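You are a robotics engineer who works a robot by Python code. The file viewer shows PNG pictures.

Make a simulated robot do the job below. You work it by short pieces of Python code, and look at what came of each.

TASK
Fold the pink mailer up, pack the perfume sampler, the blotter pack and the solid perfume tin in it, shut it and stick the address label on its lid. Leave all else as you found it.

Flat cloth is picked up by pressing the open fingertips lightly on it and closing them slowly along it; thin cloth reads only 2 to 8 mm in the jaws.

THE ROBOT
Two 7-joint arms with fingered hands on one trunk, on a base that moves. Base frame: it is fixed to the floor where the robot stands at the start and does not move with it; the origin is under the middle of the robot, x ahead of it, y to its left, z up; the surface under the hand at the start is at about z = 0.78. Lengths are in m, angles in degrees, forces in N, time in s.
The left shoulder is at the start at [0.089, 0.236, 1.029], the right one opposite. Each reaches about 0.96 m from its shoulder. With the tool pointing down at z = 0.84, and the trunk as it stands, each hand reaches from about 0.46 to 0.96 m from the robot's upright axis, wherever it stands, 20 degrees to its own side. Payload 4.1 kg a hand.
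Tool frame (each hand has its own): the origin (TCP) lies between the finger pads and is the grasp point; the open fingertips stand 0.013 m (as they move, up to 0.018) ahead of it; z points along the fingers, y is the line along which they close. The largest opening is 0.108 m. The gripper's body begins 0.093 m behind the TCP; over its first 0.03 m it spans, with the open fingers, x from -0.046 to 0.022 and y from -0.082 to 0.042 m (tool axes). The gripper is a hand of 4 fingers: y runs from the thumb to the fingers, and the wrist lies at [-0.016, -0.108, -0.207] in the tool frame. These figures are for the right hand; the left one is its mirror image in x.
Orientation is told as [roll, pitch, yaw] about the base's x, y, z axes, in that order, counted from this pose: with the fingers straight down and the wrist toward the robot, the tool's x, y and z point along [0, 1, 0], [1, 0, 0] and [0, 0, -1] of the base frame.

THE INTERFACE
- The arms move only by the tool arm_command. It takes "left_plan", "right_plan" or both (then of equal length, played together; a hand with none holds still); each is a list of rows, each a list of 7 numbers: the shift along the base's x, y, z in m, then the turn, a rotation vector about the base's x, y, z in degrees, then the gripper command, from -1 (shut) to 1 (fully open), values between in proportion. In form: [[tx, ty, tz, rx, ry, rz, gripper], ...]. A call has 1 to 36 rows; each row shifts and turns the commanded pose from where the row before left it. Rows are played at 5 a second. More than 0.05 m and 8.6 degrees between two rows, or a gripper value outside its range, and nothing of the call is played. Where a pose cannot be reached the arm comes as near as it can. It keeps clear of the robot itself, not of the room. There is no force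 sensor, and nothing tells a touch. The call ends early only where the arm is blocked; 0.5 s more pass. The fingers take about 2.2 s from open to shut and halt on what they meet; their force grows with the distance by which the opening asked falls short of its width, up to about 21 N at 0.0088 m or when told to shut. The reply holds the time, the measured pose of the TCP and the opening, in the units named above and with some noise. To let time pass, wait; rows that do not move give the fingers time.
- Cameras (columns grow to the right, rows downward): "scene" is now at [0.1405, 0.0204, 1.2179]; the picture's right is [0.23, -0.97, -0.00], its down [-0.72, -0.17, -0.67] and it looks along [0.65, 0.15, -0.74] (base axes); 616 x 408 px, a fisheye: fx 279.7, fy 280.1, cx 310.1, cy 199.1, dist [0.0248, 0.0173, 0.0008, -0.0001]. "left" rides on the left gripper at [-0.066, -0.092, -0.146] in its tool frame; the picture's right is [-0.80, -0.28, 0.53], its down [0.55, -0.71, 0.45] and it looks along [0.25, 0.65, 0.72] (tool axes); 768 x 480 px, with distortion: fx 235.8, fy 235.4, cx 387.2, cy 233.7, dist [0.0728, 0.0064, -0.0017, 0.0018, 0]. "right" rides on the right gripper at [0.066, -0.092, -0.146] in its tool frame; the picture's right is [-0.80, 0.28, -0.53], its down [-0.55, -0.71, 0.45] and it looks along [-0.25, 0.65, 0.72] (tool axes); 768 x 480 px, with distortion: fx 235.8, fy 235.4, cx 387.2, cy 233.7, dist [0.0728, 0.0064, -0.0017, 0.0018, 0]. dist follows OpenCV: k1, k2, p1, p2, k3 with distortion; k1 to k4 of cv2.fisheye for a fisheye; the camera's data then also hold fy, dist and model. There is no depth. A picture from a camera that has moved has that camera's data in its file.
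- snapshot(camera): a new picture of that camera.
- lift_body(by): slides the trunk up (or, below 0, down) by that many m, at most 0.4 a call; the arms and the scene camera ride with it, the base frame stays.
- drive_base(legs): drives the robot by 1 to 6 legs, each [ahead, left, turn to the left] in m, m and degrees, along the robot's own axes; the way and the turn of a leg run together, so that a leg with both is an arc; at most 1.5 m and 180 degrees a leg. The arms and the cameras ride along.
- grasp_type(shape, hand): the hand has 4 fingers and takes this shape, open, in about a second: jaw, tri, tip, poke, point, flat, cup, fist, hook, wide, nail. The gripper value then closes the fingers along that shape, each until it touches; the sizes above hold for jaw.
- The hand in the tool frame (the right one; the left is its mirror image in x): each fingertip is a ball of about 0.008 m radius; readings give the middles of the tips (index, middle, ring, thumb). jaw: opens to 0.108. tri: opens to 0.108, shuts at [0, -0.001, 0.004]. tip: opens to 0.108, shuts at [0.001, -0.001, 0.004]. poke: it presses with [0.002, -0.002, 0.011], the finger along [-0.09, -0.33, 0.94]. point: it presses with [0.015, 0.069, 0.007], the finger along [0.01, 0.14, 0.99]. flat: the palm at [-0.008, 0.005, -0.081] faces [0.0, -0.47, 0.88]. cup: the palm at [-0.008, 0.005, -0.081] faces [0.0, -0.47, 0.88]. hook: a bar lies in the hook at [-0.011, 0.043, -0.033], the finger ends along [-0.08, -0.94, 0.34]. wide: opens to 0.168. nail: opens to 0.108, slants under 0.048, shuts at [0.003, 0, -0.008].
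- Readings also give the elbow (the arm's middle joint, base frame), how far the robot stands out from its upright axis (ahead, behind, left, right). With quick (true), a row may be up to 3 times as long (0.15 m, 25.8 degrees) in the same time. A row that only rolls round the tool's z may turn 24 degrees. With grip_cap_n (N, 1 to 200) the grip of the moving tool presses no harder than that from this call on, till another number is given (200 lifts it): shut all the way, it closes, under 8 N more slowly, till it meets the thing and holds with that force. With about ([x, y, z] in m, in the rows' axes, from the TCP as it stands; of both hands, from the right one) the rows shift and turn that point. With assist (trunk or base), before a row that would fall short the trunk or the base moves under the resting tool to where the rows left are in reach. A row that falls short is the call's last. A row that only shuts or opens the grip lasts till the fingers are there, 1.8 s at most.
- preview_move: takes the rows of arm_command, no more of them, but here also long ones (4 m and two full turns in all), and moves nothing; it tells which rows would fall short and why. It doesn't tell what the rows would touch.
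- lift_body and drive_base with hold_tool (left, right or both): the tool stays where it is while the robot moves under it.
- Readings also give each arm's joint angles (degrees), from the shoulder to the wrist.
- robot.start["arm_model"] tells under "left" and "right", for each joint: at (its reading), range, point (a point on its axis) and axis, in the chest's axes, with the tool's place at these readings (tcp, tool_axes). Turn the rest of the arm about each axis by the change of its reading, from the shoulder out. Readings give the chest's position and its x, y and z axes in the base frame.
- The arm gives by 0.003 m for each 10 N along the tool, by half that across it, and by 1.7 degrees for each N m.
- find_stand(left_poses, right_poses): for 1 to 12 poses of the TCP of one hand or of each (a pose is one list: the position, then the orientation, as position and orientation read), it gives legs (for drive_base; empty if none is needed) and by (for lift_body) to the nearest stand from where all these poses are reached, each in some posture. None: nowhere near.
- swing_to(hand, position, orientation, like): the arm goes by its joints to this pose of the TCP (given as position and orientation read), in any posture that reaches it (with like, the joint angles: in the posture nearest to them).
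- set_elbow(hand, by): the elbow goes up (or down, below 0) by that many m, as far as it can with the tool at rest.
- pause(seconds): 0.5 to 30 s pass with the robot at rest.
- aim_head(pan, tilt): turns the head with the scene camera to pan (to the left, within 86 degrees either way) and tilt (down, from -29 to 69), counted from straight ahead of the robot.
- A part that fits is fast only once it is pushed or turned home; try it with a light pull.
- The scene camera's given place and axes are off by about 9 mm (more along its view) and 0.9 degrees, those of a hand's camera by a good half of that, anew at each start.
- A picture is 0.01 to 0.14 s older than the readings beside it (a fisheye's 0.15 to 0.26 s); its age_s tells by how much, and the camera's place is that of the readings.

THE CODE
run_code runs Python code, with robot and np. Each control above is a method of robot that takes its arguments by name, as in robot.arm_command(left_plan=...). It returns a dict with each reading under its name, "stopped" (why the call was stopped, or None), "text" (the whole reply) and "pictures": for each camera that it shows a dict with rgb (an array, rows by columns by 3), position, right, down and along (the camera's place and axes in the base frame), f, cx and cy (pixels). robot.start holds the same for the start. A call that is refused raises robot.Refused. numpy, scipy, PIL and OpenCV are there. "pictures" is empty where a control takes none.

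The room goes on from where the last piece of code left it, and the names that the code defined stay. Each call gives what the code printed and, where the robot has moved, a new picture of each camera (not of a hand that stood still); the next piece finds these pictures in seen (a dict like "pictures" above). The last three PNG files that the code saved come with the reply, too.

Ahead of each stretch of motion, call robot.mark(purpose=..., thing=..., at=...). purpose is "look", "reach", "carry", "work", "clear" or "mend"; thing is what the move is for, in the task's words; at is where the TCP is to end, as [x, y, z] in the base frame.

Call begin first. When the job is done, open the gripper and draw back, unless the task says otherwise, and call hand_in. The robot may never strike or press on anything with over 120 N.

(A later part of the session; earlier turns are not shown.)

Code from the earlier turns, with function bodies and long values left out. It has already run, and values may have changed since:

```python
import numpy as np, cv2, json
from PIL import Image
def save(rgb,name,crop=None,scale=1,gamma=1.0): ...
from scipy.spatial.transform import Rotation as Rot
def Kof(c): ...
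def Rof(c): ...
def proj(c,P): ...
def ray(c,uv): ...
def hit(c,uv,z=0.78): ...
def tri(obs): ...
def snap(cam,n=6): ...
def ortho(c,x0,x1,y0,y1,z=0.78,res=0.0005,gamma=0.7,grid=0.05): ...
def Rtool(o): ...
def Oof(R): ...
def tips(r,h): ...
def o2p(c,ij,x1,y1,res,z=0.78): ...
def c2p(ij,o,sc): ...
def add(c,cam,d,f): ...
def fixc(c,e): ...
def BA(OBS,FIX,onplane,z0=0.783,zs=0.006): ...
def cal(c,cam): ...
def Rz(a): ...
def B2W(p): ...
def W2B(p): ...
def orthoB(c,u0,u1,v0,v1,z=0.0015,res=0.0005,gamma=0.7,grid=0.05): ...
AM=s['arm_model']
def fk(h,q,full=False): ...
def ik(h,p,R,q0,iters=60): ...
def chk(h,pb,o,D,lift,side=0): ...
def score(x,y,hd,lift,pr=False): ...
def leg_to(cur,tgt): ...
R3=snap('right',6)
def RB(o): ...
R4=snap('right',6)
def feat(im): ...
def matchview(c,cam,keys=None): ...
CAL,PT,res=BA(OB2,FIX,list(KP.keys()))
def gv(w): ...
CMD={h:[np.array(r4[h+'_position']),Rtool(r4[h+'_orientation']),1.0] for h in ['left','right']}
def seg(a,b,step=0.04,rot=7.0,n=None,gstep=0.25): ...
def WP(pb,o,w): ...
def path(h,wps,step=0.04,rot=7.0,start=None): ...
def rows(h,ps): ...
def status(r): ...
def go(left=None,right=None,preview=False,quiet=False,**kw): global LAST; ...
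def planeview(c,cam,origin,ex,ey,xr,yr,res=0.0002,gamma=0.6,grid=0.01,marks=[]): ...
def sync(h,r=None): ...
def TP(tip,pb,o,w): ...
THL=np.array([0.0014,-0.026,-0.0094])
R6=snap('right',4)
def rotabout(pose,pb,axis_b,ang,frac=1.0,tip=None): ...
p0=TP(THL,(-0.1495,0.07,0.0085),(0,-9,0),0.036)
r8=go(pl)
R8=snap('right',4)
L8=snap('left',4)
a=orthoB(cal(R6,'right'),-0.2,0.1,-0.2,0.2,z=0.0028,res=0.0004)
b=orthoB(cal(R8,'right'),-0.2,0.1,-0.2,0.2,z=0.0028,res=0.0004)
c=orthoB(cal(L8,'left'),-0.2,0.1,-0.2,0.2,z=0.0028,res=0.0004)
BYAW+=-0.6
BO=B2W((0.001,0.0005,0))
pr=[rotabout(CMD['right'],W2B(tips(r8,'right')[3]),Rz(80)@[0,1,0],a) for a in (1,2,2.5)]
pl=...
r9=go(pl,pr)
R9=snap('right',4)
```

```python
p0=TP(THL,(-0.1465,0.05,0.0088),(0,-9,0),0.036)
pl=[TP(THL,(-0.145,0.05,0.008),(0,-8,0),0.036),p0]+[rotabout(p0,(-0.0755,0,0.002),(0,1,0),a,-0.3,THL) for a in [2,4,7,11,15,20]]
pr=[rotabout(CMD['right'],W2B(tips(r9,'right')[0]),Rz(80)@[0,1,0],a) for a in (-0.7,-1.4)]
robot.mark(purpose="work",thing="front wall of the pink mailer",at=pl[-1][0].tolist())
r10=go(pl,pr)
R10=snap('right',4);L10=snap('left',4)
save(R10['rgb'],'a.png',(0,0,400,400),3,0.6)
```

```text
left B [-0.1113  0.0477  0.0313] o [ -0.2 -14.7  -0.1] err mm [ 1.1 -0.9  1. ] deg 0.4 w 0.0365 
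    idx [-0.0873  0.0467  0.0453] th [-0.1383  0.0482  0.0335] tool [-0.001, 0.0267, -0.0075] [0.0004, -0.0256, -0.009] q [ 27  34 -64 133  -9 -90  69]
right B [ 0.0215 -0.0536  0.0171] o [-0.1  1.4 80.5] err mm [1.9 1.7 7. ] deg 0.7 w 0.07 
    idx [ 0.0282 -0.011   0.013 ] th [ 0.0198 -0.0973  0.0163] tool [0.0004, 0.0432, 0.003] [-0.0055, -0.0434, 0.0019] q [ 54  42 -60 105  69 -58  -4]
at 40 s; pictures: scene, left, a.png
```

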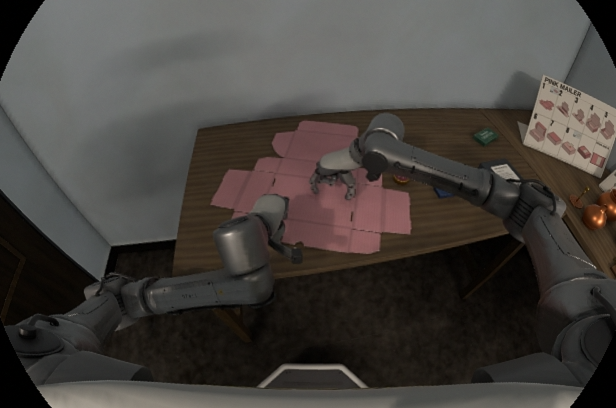

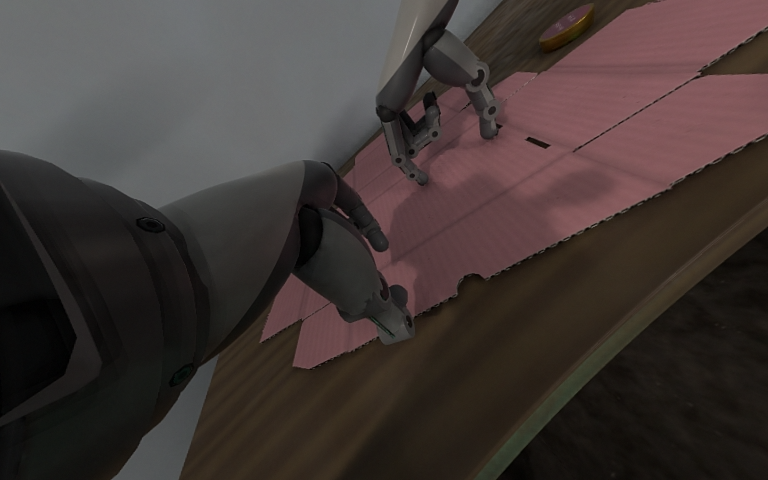

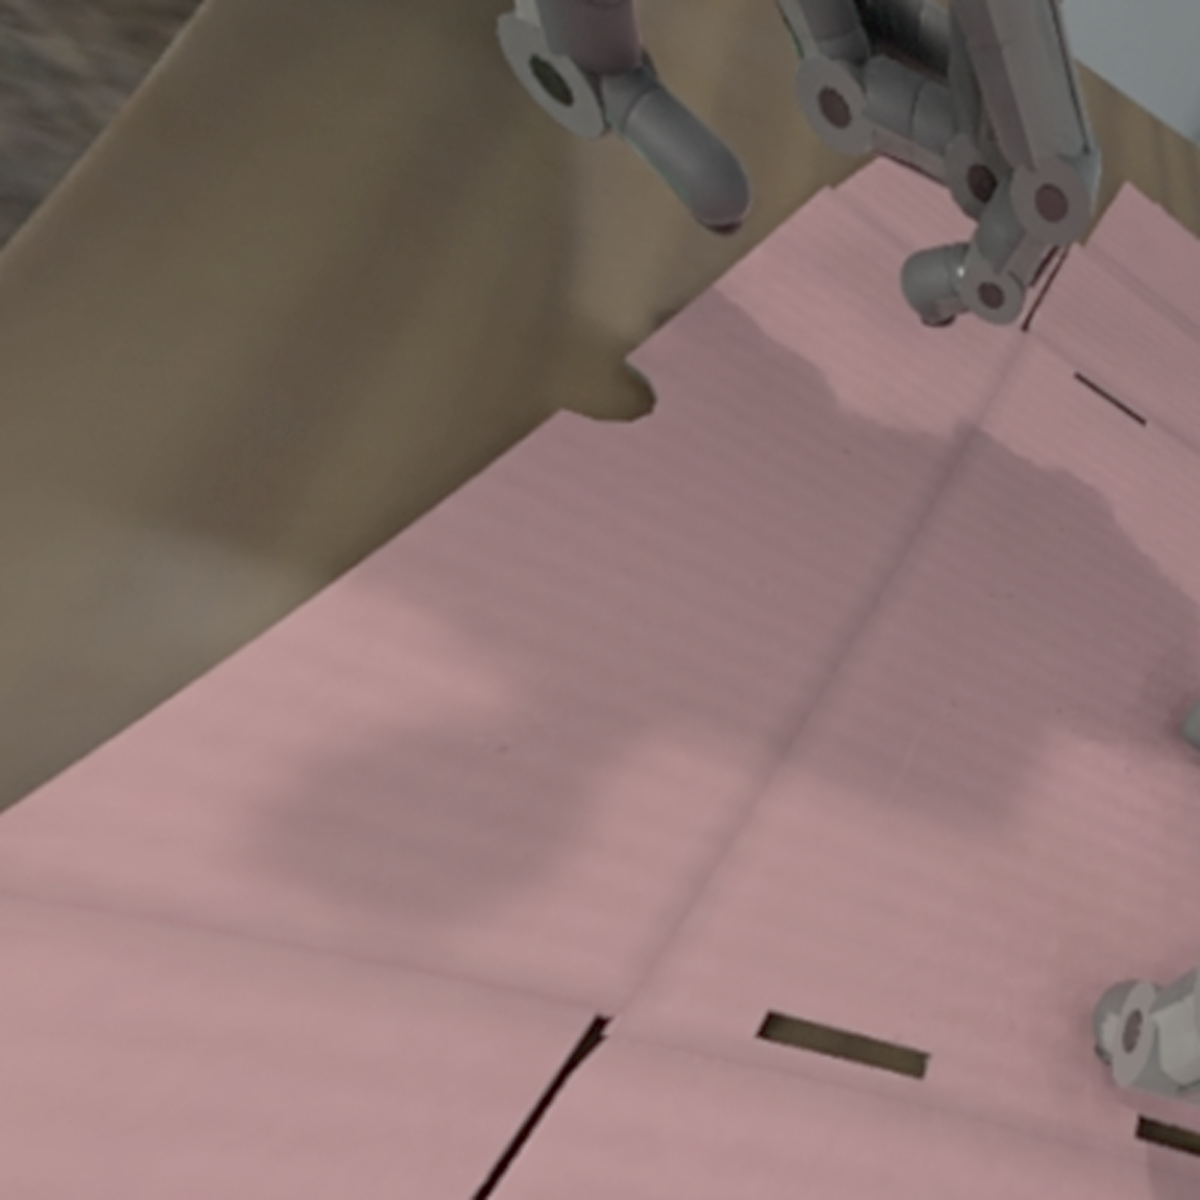

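```python
def pinkness(im):
    im=im.astype(np.float32); return (im[...,0]+im[...,2]-2*im[...,1])/(im.sum(2)+20)
SL=np.array([[0.040,-0.114],[0.040,0.114],[-0.040,-0.114],[-0.040,0.114]])
def findslots(c,cam,win=0.025):
    im=orthoB(cal(c,cam),-0.12,0.12,-0.18,0.18,z=0.0025,res=0.0004,grid=0,gamma=1); g=im[...,0].astype(np.float32)
    bg=cv2.medianBlur(im[...,0].copy(),41).astype(np.float32)
    m=((g<0.72*bg)&(bg>40)).astype(np.uint8)
    n,lab,st,ce=cv2.connectedComponentsWithStats(m); out=[]
    for i in range(1,n):
        h=st[i,3]*.0004; w=st[i,2]*.0004
        if 0.026<h<0.036 and w<0.011:
            p=np.array([0.12-ce[i][1]*.0004,0.18-ce[i][0]*.0004]); d=np.linalg.norm(SL-p,axis=1)
            if d.min()<win: out.append((d.argmin(),p))
    return out
def fitbox(views,apply=True):
    global BO,BYAW
    o=sum([findslots(c,cam) for c,cam in views],[])
    print([(int(i),p.round(4).tolist()) for i,p in o])
    A=np.array([SL[i] for i,p in o]); B=np.array([p for i,p in o])
    if len({i for i,p in o})<2: print('too few'); return
    a=A-A.mean(0); b=B-B.mean(0); th=np.arctan2((a[:,0]*b[:,1]-a[:,1]*b[:,0]).sum(),(a*b).sum())
    Rm=Rz(np.degrees(th))[:2,:2]; t=B.mean(0)-Rm@A.mean(0)
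    print('shift',t,'turn %.2f'%np.degrees(th),'res',np.abs(A@Rm.T+t-B).max().round(4))
    if apply: BO=B2W((t[0],t[1],0)); BYAW+=np.degrees(th); print('BO',BO,'BYAW',BYAW)
fitbox([(R10,'right'),(L10,'left')])
Image.fromarray(ortho(cal(R3,'right'),0.25,0.45,0.0,0.8,z=0.781,res=0.0006)).save('a.png')
Image.fromarray(ortho(cal(L10,'left'),0.25,0.45,0.0,0.8,z=0.781,res=0.0006)).save('b.png')
Image.fromarray(ortho(cal(R4,'right'),-1.2,0.6,-0.4,1.6,z=0.0,res=0.002,grid=0.2)).save('c.png')
```

```text
[(1, [0.0493, 0.1115]), (0, [0.0448, -0.1151]), (3, [-0.0305, 0.1138]), (2, [-0.036, -0.113]), (2, [-0.0352, -0.1142])]
shift [ 0.007  -0.0008] turn -1.25 res 0.0009
BO [0.5258 0.4788 0.78  ] BYAW -19.573691529212255
at 40 s; pictures: a.png, b.png, c.png
```

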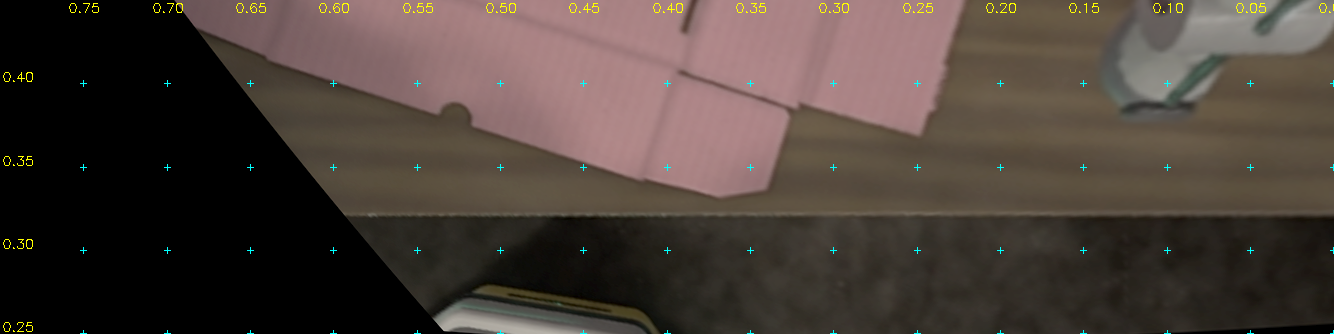

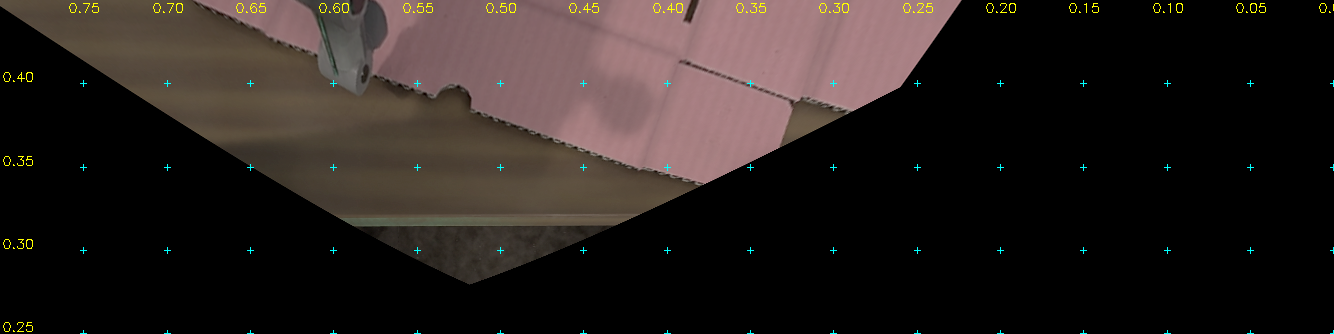

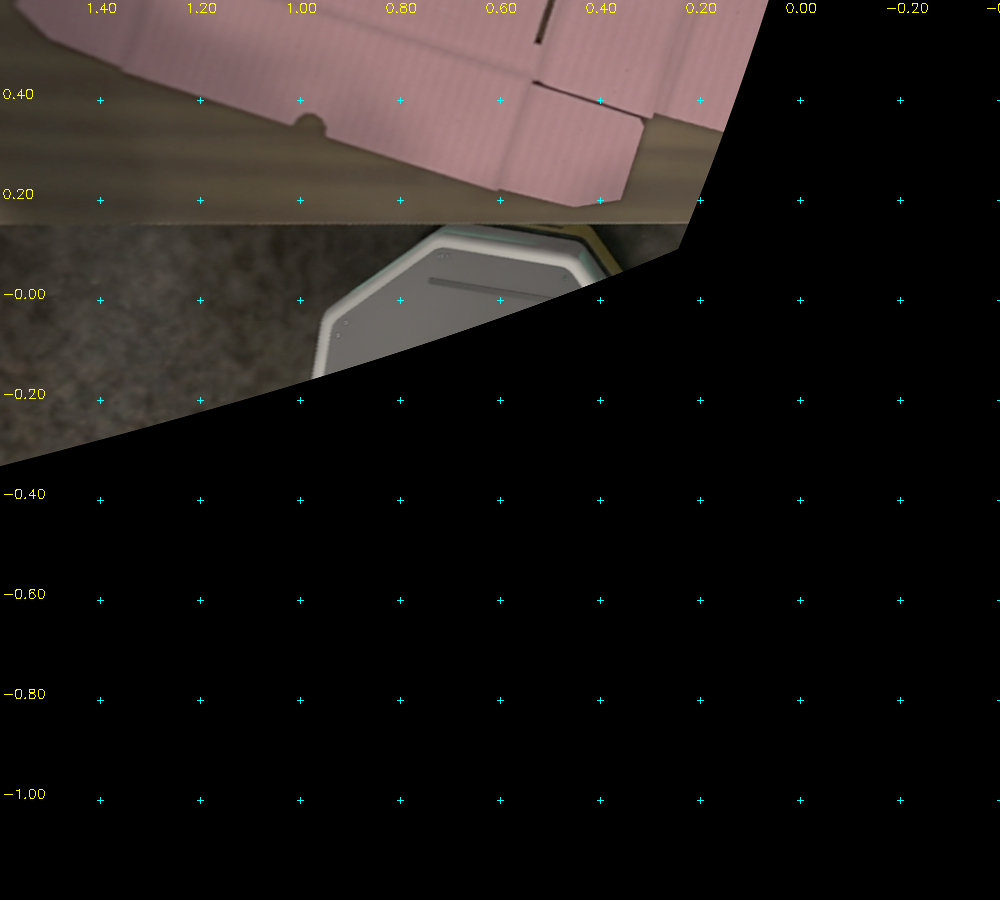

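```python
def feas(h,pb,o,D,lift=0.13):
    best=None
    for q0 in ([70,40,-70,110,60,-80,30],[30,40,-60,130,0,-80,60]):
        p=np.array(pb)+[D-0.0044,0,0.78-1.0176-lift]
        q,e,pts=ik(h,p,Rtool(o),q0,50)
        rg=np.array(AM[h]['range']); m=np.minimum(q-rg[:,0],rg[:,1]-q); m[3]=min(m[3],q[3]-20)
        sc=m.min()-e*1000
        if best is None or sc>best[0]: best=(sc,q)
    return int(best[0])
KEY=[('front','left',(-0.12,0.07,0.0),(0,-28,-45)),('front60','left',(-0.12,0.07,0.0),(0,-28,-60)),('front2','left',(-0.03,0.06,0.06),(0,-20,-45)),('holdR','right',(0.0,-0.05,0.012),(0,0,80)),
('flap','right',(0.2,-0.15,0.08),(0,-40,70)),('earRF','right',(-0.10,-0.16,0.04),(0,0,70)),('earRB','right',(0.10,-0.16,0.04),(0,-25,90)),
('sideR','right',(-0.06,-0.23,0.0),(0,-28,80)),('topR','right',(0,-0.08,0.14),(0,0,90)),('far','right',(0.29,-0.05,0.16),(0,-15,10))]
print([k[0] for k in KEY])
for D in (0.54,0.58,0.62,0.66):
    print(D,[feas(h,pb,o,D) for n,h,pb,o in KEY])
```

```text
['front', 'front60', 'front2', 'holdR', 'flap', 'earRF', 'earRB', 'sideR', 'topR', 'far']
0.54 [10, 12, 9, 26, 55, 3, 46, 36, 23, 53]
0.58 [13, 16, 15, 34, 42, 9, 41, 43, 31, 50]
0.62 [18, 21, 21, 42, 22, 16, 36, 48, 40, 35]
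0.66 [23, 26, 27, 52, -8, 23, 13, 49, 48, 10]
at 40 s; pictures: none, as the robot has not moved
```

```python
pr=path('right',[WP((0.012,-0.055,0.03),(0,0,81),0.075)+[dict(n=2)],WP((0.01,-0.09,0.03),(0,0,80),0.108)+[dict(n=5)]])
pl=path('left',[WP((-0.08,0.08,0.05),(0,-8,-25),0.06),WP((0.01,0.11,0.03),(0,0,-65),0.108)])
robot.mark(purpose="reach",thing="pink mailer",at=pl[-1][0].tolist())
r=go(pl,pr,preview=True)
r=go(pl,pr)
r=robot.drive_base(legs=[leg_to(r['robot x, y, heading'],(-0.235,0.48,0))],hold_tool='both'); LAST=r
status(r); print(r['robot x, y, heading'])
```

```text
10 rows; every row is in reach
left fingertips at the last pose, as now bent (base frame): [[0.574, 0.553, 0.818], [0.582, 0.583, 0.861], [0.599, 0.589, 0.869], [0.571, 0.605, 0.819]]
right fingertips at the last pose, as now bent (base frame): [[0.527, 0.429, 0.807], [0.512, 0.383, 0.86], [0.525, 0.371, 0.87], [0.489, 0.352, 0.808]]
left B [0.0108 0.1107 0.0298] o [ -0.3   0.  -65. ] err mm [ 0.8  0.7 -0.2] deg 0.3 w 0.0878 
    idx [0.0331 0.0623 0.0253] th [-0.0058  0.1609  0.0277] tool [-0.0001, 0.0533, 0.0045] [0.0062, -0.0525, 0.0021] q [ 61  50 -66 101  87 -50 -19]
right B [ 0.0101 -0.0899  0.0304] o [ 0.2  0.1 80.2] err mm [0.1 0.1 0.4] deg 0.3 w 0.1027 
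    idx [ 0.0203 -0.0314  0.0263] th [ 0.0064 -0.1514  0.0289] tool [-0.0001, 0.0594, 0.004] [-0.0068, -0.0612, 0.0016] q [ 51  47 -57 110  70 -57  -4]
left B [0.01   0.1115 0.0294] o [ -0.1   0.3 -64.8] err mm [ 0.   1.5 -0.6] deg 0.4 w 0.1042 
    idx [0.0357 0.056  0.0261] th [-0.01    0.1697  0.0271] tool [-0.0004, 0.0612, 0.003] [0.0066, -0.0612, 0.0026] q [ 71  28 -60  49 104 -66 -59]
right B [ 0.0096 -0.0875  0.0313] o [ 0.2  0.4 80.6] err mm [-0.4  2.5  1.3] deg 0.7 w 0.1027 
    idx [ 0.0194 -0.029   0.0269] th [ 0.0063 -0.149   0.0301] tool [-0.0001, 0.0594, 0.004] [-0.0068, -0.0612, 0.0016] q [ 58  39 -56  88  75 -56 -10]
[-0.2105, 0.4969, -1.1]
at 46 s; pictures: scene, right, left
```

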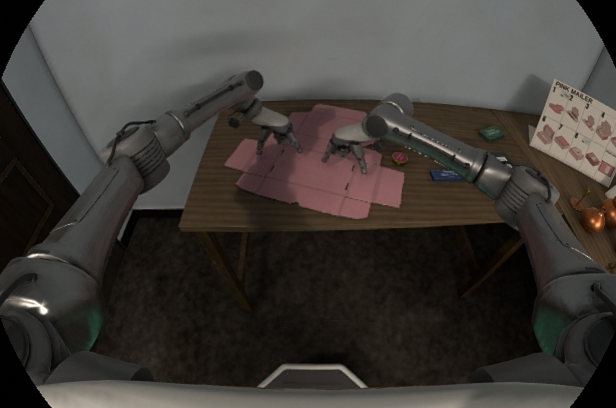

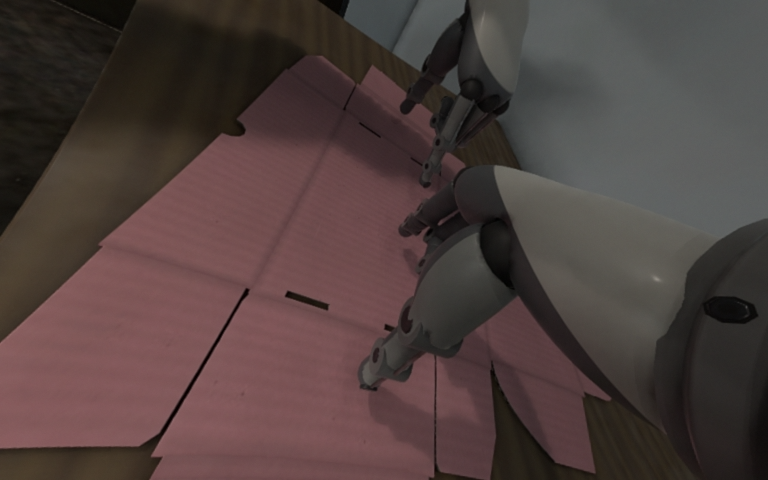

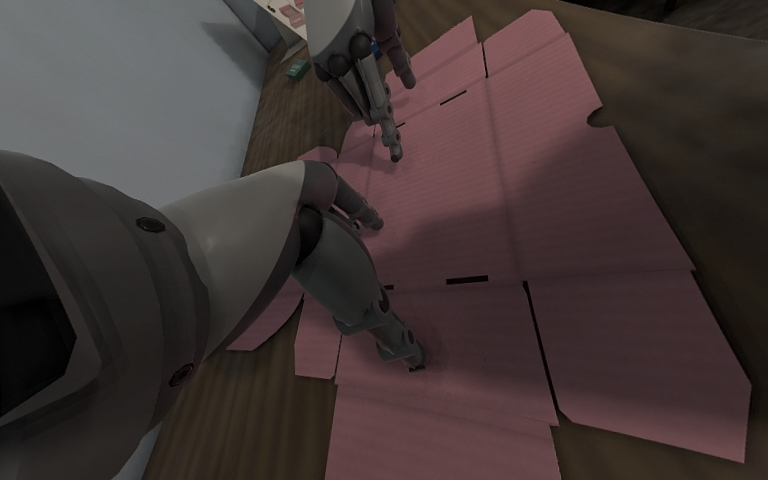

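```python
fitbox([(seen['right'],'right'),(seen['left'],'left')])
def slide(pose,t,tgt,yaw):
    Q=Rz((yaw-BYAW)*t); o=BO+(np.array(tgt)-BO)*t
    return [o+Q@(pose[0]-BO),Q@pose[1],pose[2]]
dl=WP((0.01,0.11,0.0135),(0,0.3,-65),0.108); dr=WP((0.01,-0.09,0.0135),(0,0.3,80),0.108)
TGT=(0.3615,0.49,0.78)
ts=(1-np.cos(np.linspace(0,np.pi,15)[1:]))/2
pl=path('left',[dl+[dict(n=3)]])+[slide(dl,t,TGT,0) for t in ts]
pr=path('right',[dr+[dict(n=3)]])+[slide(dr,t,TGT,0) for t in ts]
r=go(pl,pr,preview=True)
if 'would fall short' not in r['text']:
    robot.mark(purpose="carry",thing="pink mailer",at=pr[-1][0].tolist())
    r=go(pl,pr,quiet=True)
    BO=np.array(TGT); BYAW=0.0; status(r)
    R11=snap('right',4);L11=snap('left',4);S11=snap('scene',4)
    Image.fromarray(orthoB(cal(S11,'scene'),-0.2,0.4,-0.3,0.3,z=0.0025,res=0.0006)).save('a.png')
    fitbox([(R11,'right'),(L11,'left')],apply=False)
```

```text
[(3, [-0.0386, 0.1145]), (2, [-0.0396, -0.1136]), (3, [-0.0412, 0.1158]), (2, [-0.0416, -0.1129])]
shift [-0.0002  0.0008] turn -0.18 res 0.0013
BO [0.5258 0.4797 0.78  ] BYAW -19.75751266768343
17 rows; every row is in reach
left fingertips at the last pose, as now bent (base frame): [[0.397, 0.546, 0.789], [0.379, 0.608, 0.844], [0.393, 0.619, 0.852], [0.352, 0.659, 0.792]]
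right fingertips at the last pose, as now bent (base frame): [[0.382, 0.461, 0.79], [0.382, 0.398, 0.844], [0.398, 0.391, 0.854], [0.369, 0.341, 0.793]]
left B [0.0114 0.1119 0.0128] o [  0.    0.6 -64.7] err mm [ 1.4  1.9 -0.7] deg 0.4 w 0.1042 
    idx [0.0372 0.0564 0.0092] th [-0.0088  0.1701  0.0108] tool [-0.0004, 0.0612, 0.003] [0.0066, -0.0612, 0.0026] q [ 52  56 -68 117  62 -47  10]
right B [ 0.0113 -0.0879  0.013 ] o [ 0.4  0.7 80.5] err mm [ 1.3  2.1 -0.5] deg 0.8 w 0.0989 
    idx [ 0.022  -0.0278  0.0091] th [ 0.0079 -0.1494  0.0121] tool [-0.0007, 0.0611, 0.0031] [-0.0068, -0.0612, 0.0016] q [ 51  46 -58 110  78 -58 -18]
[]
too few
at 52 s; pictures: scene, right, left, a.png
```

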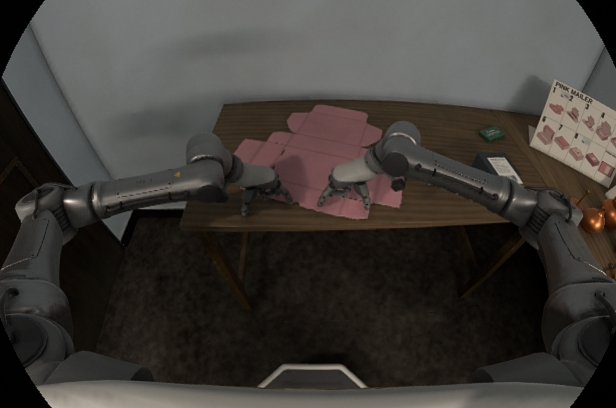

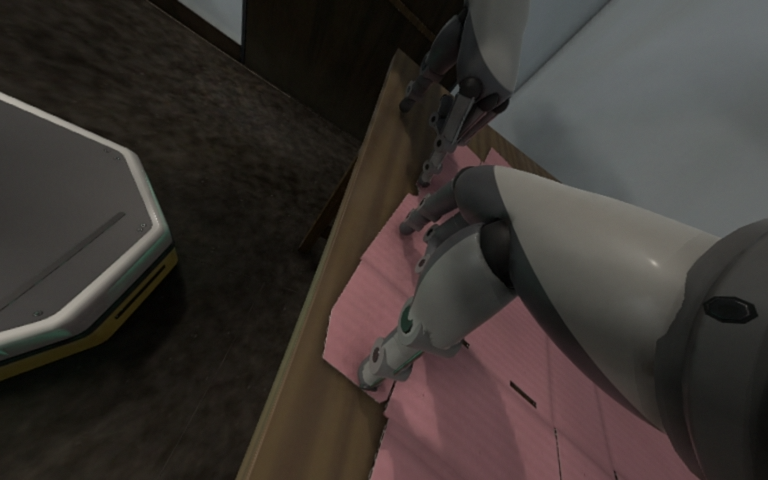

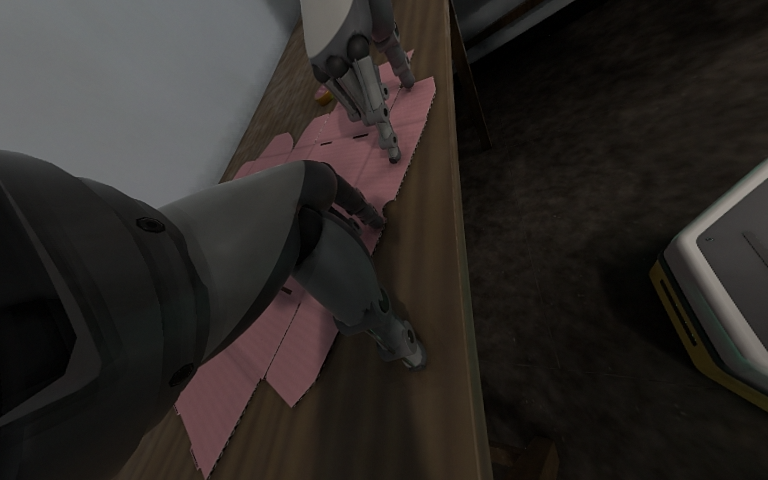

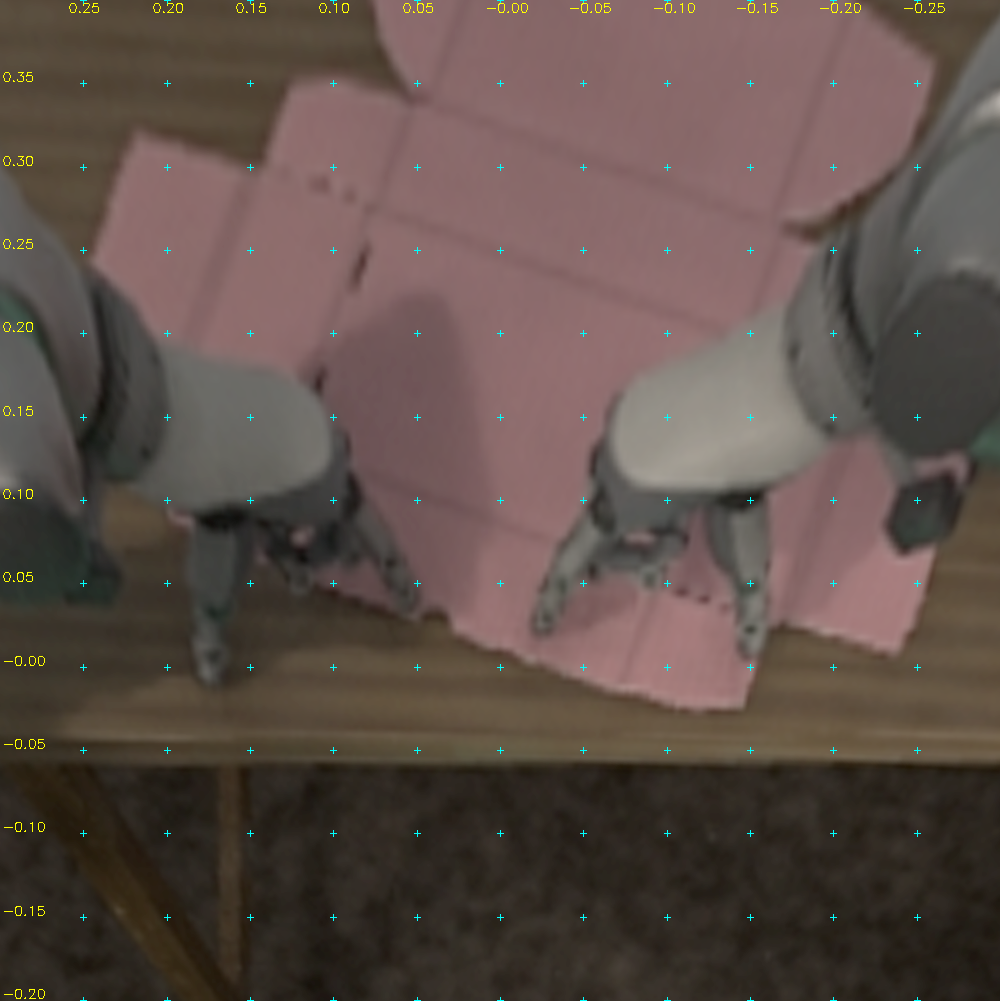

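```python
BO=np.array([0.5258,0.4797,0.78]); BYAW=-19.75
fitbox([(R11,'right'),(L11,'left')],apply=False)
save(L11['rgb'],'a.png',(330,30,450,190),7,0.5)
save(R11['rgb'],'b.png',(370,40,480,250),6,0.5)
save(S11['rgb'],'c.png',(225,155,385,225),9,0.6)
```

```text
[(0, [0.0389, -0.1163]), (0, [0.0412, -0.1141]), (2, [-0.0402, -0.1145])]
shift [ 0.001  -0.0009] turn -0.51 res 0.0012
at 52 s; pictures: a.png, b.png, c.png
```

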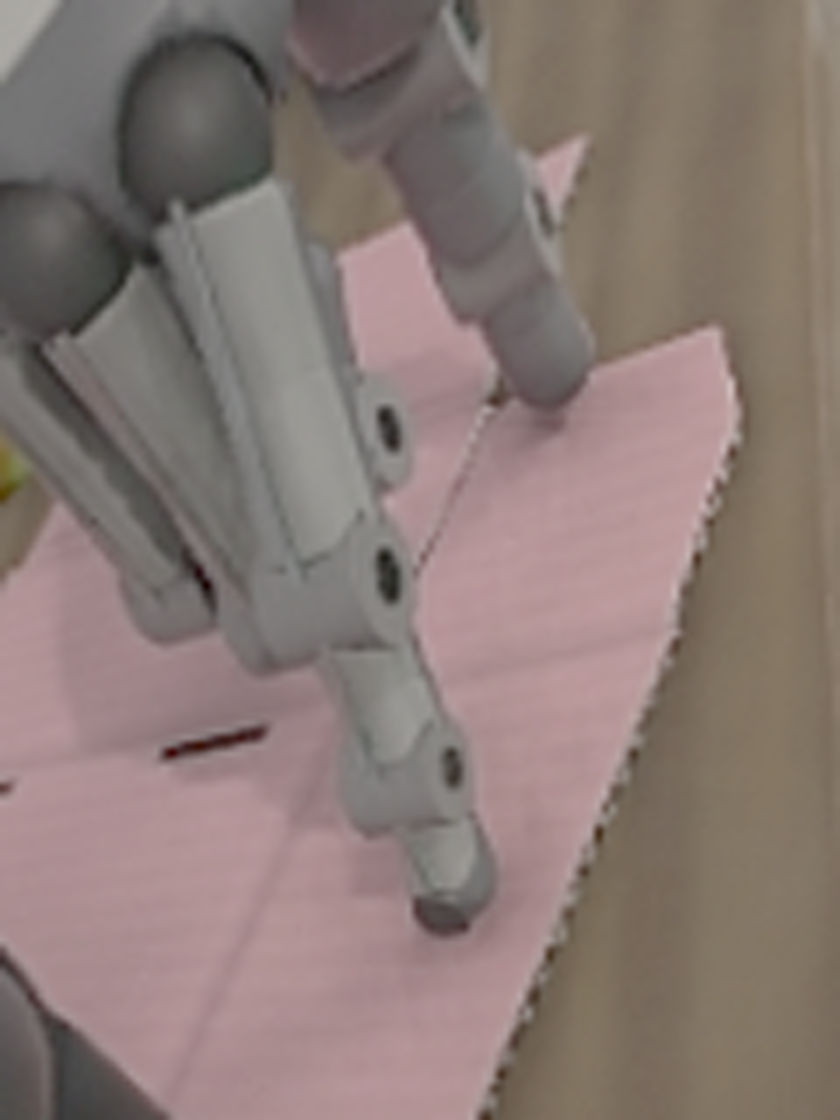

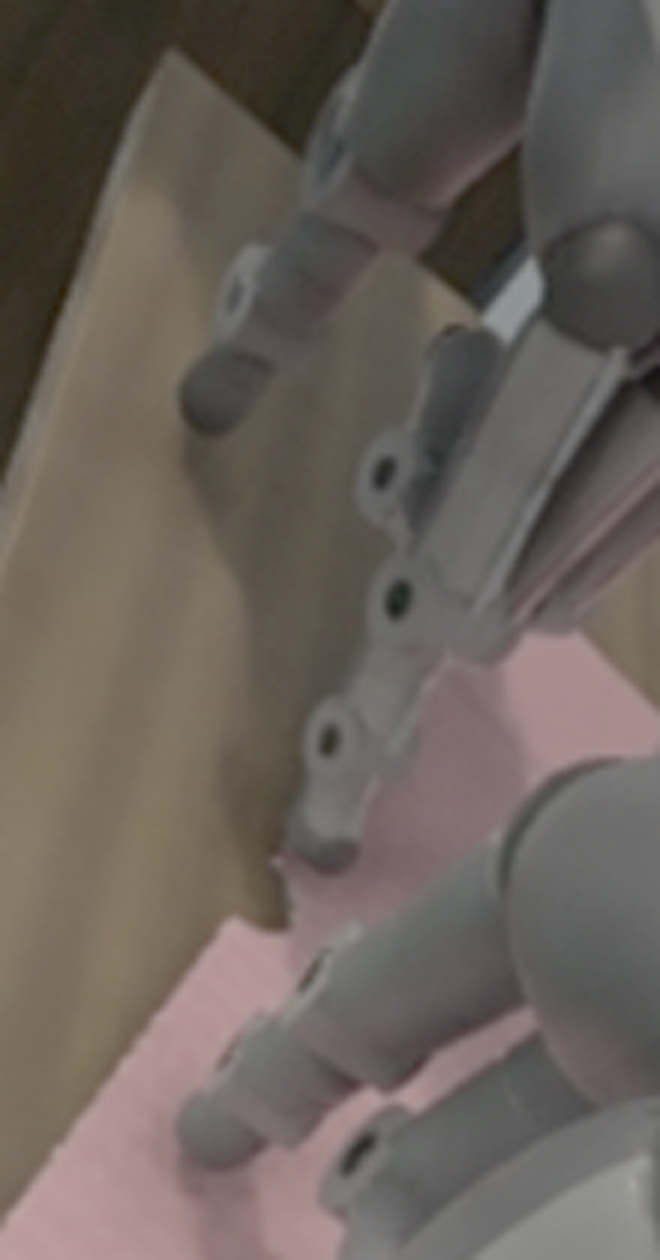

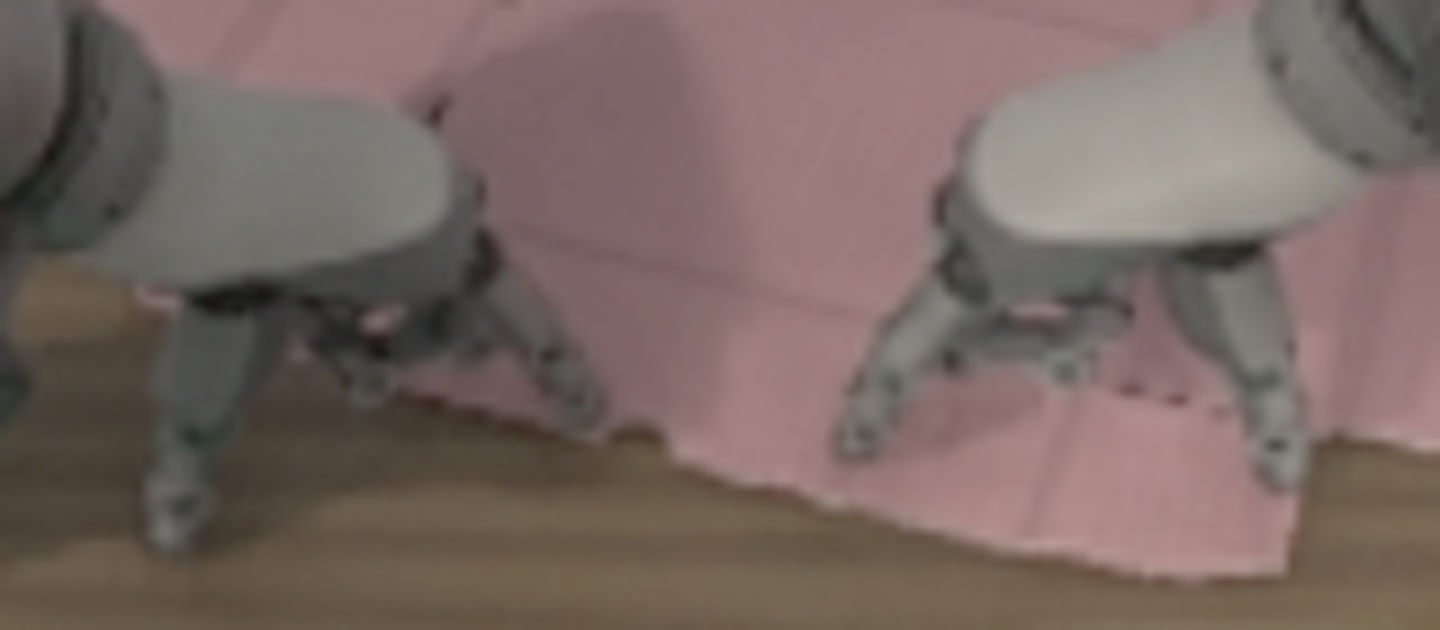

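```python
def up(p,dz): return [p[0]+[0,0,dz],p[1],p[2]]
dl=WP((0.01,0.11,0.0102),(0,0.3,-65),0.108); dr=WP((0.01,-0.09,0.0102),(0,0.3,80),0.108)
pl=path('left',[up(slide(dl,0.9,TGT,0),0.016)+[dict(n=1)],up(dl,0.016)+[dict(n=5)],dl+[dict(n=3)]])+[slide(dl,t,TGT,0) for t in (0,0.03,0.08,0.14,0.2)]
pr=path('right',[up(slide(dr,0.9,TGT,0),0.016)+[dict(n=1)],up(dr,0.016)+[dict(n=5)],dr+[dict(n=3)]])+[slide(dr,t,TGT,0) for t in (0,0.03,0.08,0.14,0.2)]
robot.mark(purpose="mend",thing="pink mailer",at=pr[-1][0].tolist())
r=go(pl,pr)
BO0=BO.copy(); BY0=BYAW
fitbox([(seen['right'],'right'),(seen['left'],'left')],apply=False) if False else None
R12=snap('right',3);L12=snap('left',3)
Image.fromarray(orthoB(cal(L12,'left'),-0.2,0.1,-0.2,0.25,z=0.002,res=0.0005)).save('a.png')
```

```text
left B [-0.0272  0.1018  0.0111] o [  0.5   0.3 -60.7] err mm [2.  0.5 0.9] deg 0.6 w 0.1002 
    idx [0.0034 0.0464 0.0086] th [-0.0514  0.1584  0.0089] tool [-0.0005, 0.0633, 0.0022] [0.0066, -0.0612, 0.0026] q [ 66  36 -64  69  99 -57 -44]
right B [-0.016  -0.0943  0.0131] o [ 0.1  0.6 84.6] err mm [-0.5  3.9  2.9] deg 0.7 w 0.0998 
    idx [-0.0108 -0.0343  0.0089] th [-0.015  -0.1559  0.0121] tool [0.0006, 0.0603, 0.0036] [-0.0068, -0.0612, 0.0016] q [ 55  40 -57  91  74 -56 -12]
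at 57 s; pictures: scene, right, left, a.png
```

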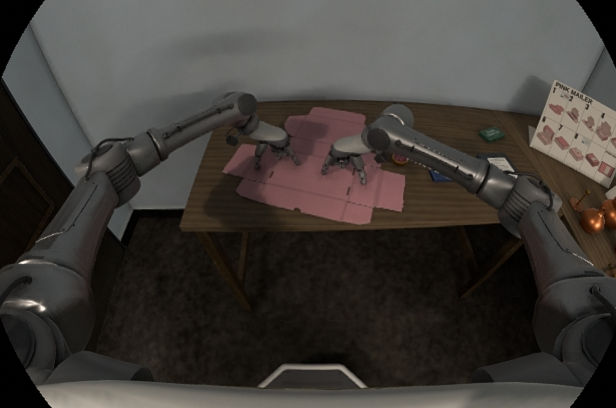

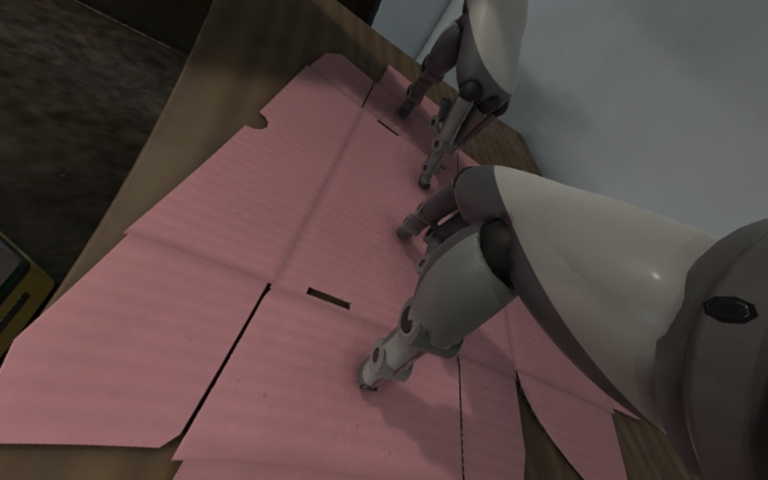

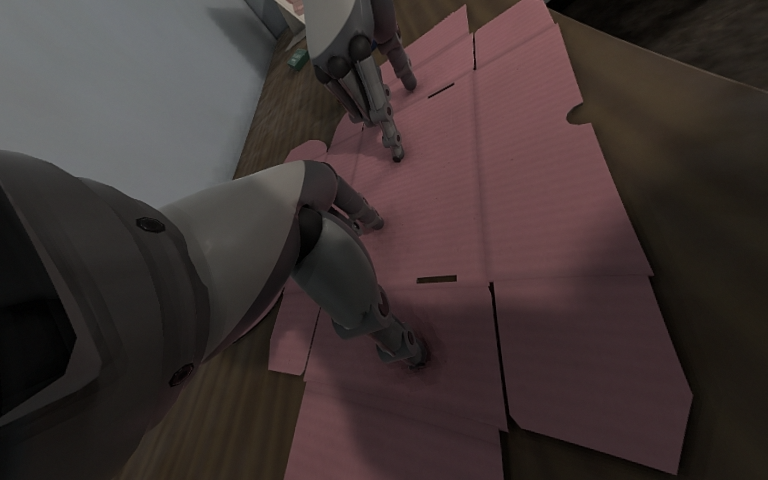

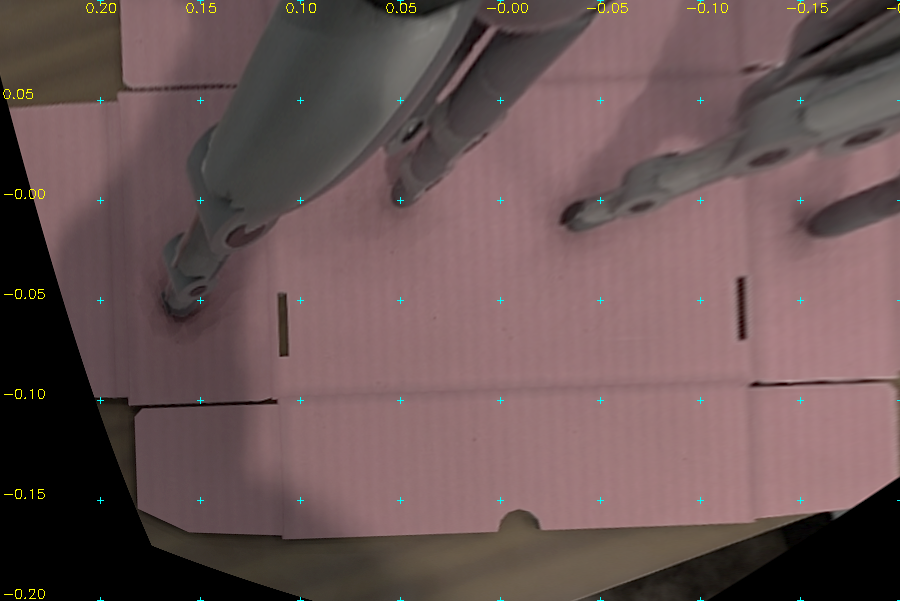

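```python
BO=B2W((-0.0185,-0.006,0)); BYAW+=2.0
fitbox([(R12,'right'),(L12,'left')])
dl=up(CMD['left'],-0.003); dr=up(CMD['right'],-0.0015)
ts=[0,0.02,0.05,0.09,0.13,0.17,0.21,0.25,0.29,0.33,0.37,0.40]
pl=[slide(dl,t,TGT,0) for t in ts]; pr=[slide(dr,t,TGT,0) for t in ts]
robot.mark(purpose="carry",thing="pink mailer",at=pr[-1][0].tolist())
r=go(pl,pr)
BO=BO+(np.array(TGT)-BO)*0.4; BYAW*=0.6
R13=snap('right',3);L13=snap('left',3)
Image.fromarray(orthoB(cal(L13,'left'),-0.2,0.1,-0.2,0.25,z=0.002,res=0.0005)).save('a.png')
fitbox([(R13,'right'),(L13,'left')])
```

```text
[(3, [-0.0392, 0.1146]), (2, [-0.0396, -0.1137]), (3, [-0.0398, 0.1162]), (2, [-0.0396, -0.1124])]
shift [0.0004 0.0012] turn -0.01 res 0.001
BO [0.5071 0.4813 0.78  ] BYAW -17.763117230780754
left B [-0.0756  0.0922  0.0111] o [  0.4   0.7 -56.1] err mm [1.5 1.9 3.9] deg 0.6 w 0.1003 
    idx [-0.041   0.0397  0.0072] th [-0.1017  0.1428  0.0105] tool [-0.0006, 0.0629, 0.0031] [0.0065, -0.0566, 0.0013] q [ 62  48 -70  94  87 -47 -20]
right B [-0.0449 -0.1027  0.0142] o [ 0.  -0.4 89.7] err mm [0.6 4.6 5.5] deg 0.9 w 0.0979 
    idx [-0.0451 -0.0515  0.0091] th [-0.0385 -0.1639  0.0122] tool [0.0005, 0.0511, 0.0055] [-0.0068, -0.0612, 0.0016] q [ 53  44 -57 100  76 -56 -15]
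[]
too few
at 60 s; pictures: scene, right, left, a.png
```

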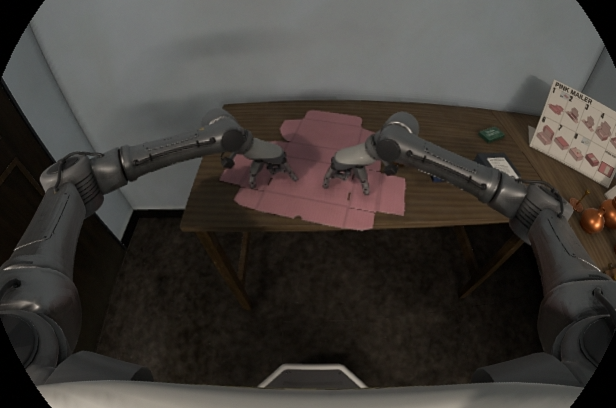

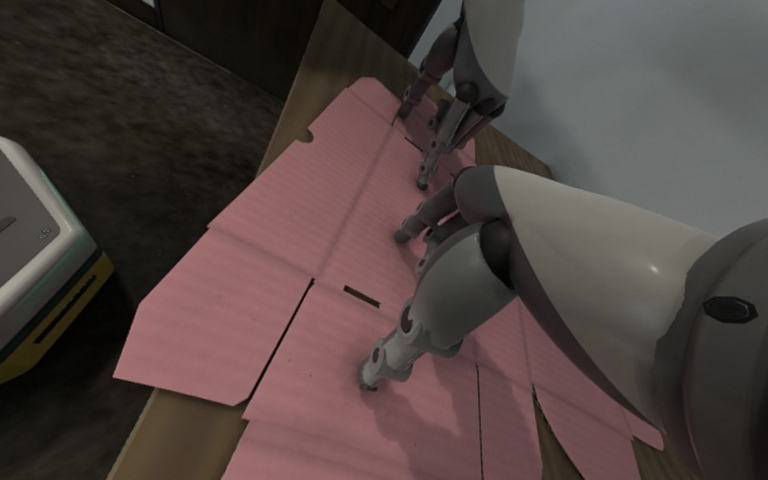

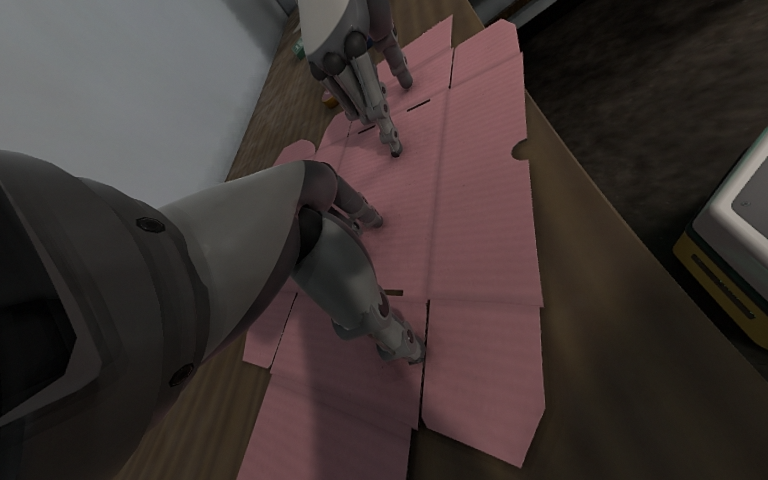

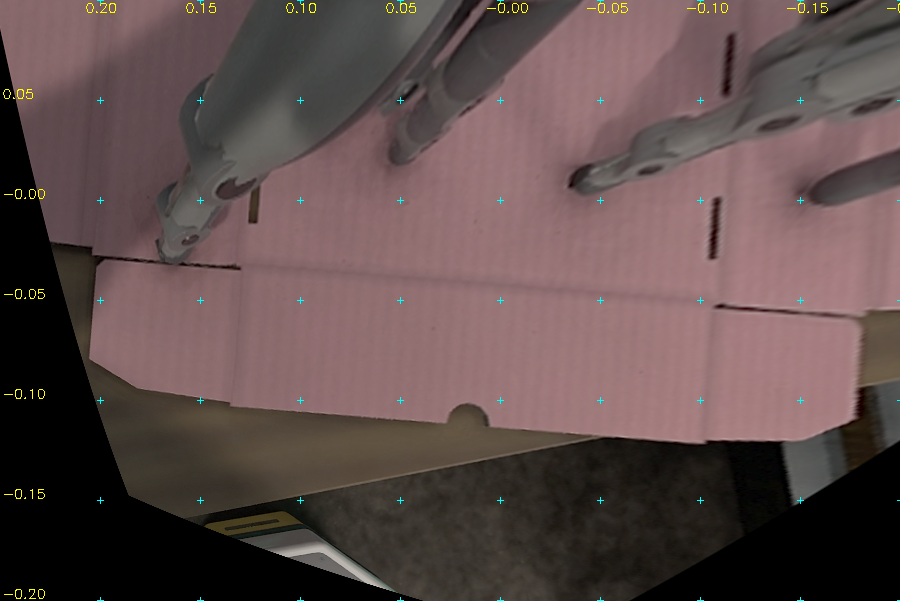

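```python
BO=B2W((0.034,0.009,0)); BYAW+=-4.5
fitbox([(R13,'right'),(L13,'left')])
IXL=np.array([-0.0004,0.0612,0.003]); THR=np.array([-0.0068,-0.061,0.002])
print('tin',W2B(PT['t']))
dl=TP(IXL,(0.086,0.235,0.0062),(0,8,-45),0.108); dr=TP(THR,(0.086,-0.232,0.0095),(0,-7,85),0.108)
pl=path('left',[up(CMD['left'],0.02)+[dict(n=1)],up(dl,0.02)+[dict(n=5)],dl+[dict(n=3)]])
pr=path('right',[up(CMD['right'],0.02)+[dict(n=1)],up(dr,0.025)+[dict(n=5)],dr+[dict(n=3)]])
ts=[0.03,0.08,0.14,0.2,0.27,0.33]
pl+=[slide(dl,t,TGT,0) for t in ts]; pr+=[slide(dr,t,TGT,0) for t in ts]
r=go(pl,pr,preview=True)
if 'would fall short' not in r['text']:
    robot.mark(purpose="carry",thing="pink mailer",at=pr[-1][0].tolist())
    r=go(pl,pr)
    R14=snap('right',3);L14=snap('left',3);S14=snap('scene',4)
    Image.fromarray(orthoB(cal(S14,'scene'),-0.25,0.4,-0.33,0.33,z=0.002,res=0.0006)).save('a.png')
```

```text
[(3, [-0.0383, 0.1134]), (2, [-0.039, -0.1172]), (0, [0.0432, -0.1192]), (2, [-0.039, -0.1188])]
shift [ 0.0019 -0.0035] turn -0.16 res 0.0028
BO [0.4849 0.4834 0.78  ] BYAW -15.322179066080514
tin [ 0.145  -0.2484  0.019 ]
15 rows; every row is in reach
left fingertips at the last pose, as now bent (base frame): [[0.572, 0.701, 0.786], [0.546, 0.755, 0.848], [0.559, 0.767, 0.857], [0.51, 0.803, 0.803]]
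right fingertips at the last pose, as now bent (base frame): [[0.51, 0.356, 0.801], [0.505, 0.293, 0.849], [0.52, 0.284, 0.858], [0.489, 0.245, 0.791]]
left B [-0.0211  0.2733  0.0181] o [ -0.2   8.  -39.6] err mm [-0.4  1.4  0.4] deg 0.4 w 0.1002 
    idx [0.0256 0.2354 0.0072] th [-0.0632  0.3173  0.0238] tool [0.0006, 0.0611, 0.0024] [0.0071, -0.0607, 0.0027] q [ 64  53 -68  78  92 -53 -21]
right B [ 0.0578 -0.1694  0.02  ] o [ 0.4 -6.4 90.4] err mm [-1.7  2.5  1.1] deg 0.8 w 0.1046 
    idx [ 0.0577 -0.1073  0.024 ] th [ 0.065  -0.23    0.0115] tool [-0.0004, 0.0622, 0.0029] [-0.0068, -0.0612, 0.0016] q [ 53  45 -48  81  97 -60 -45]
at 68 s; pictures: scene, right, left, a.png
```

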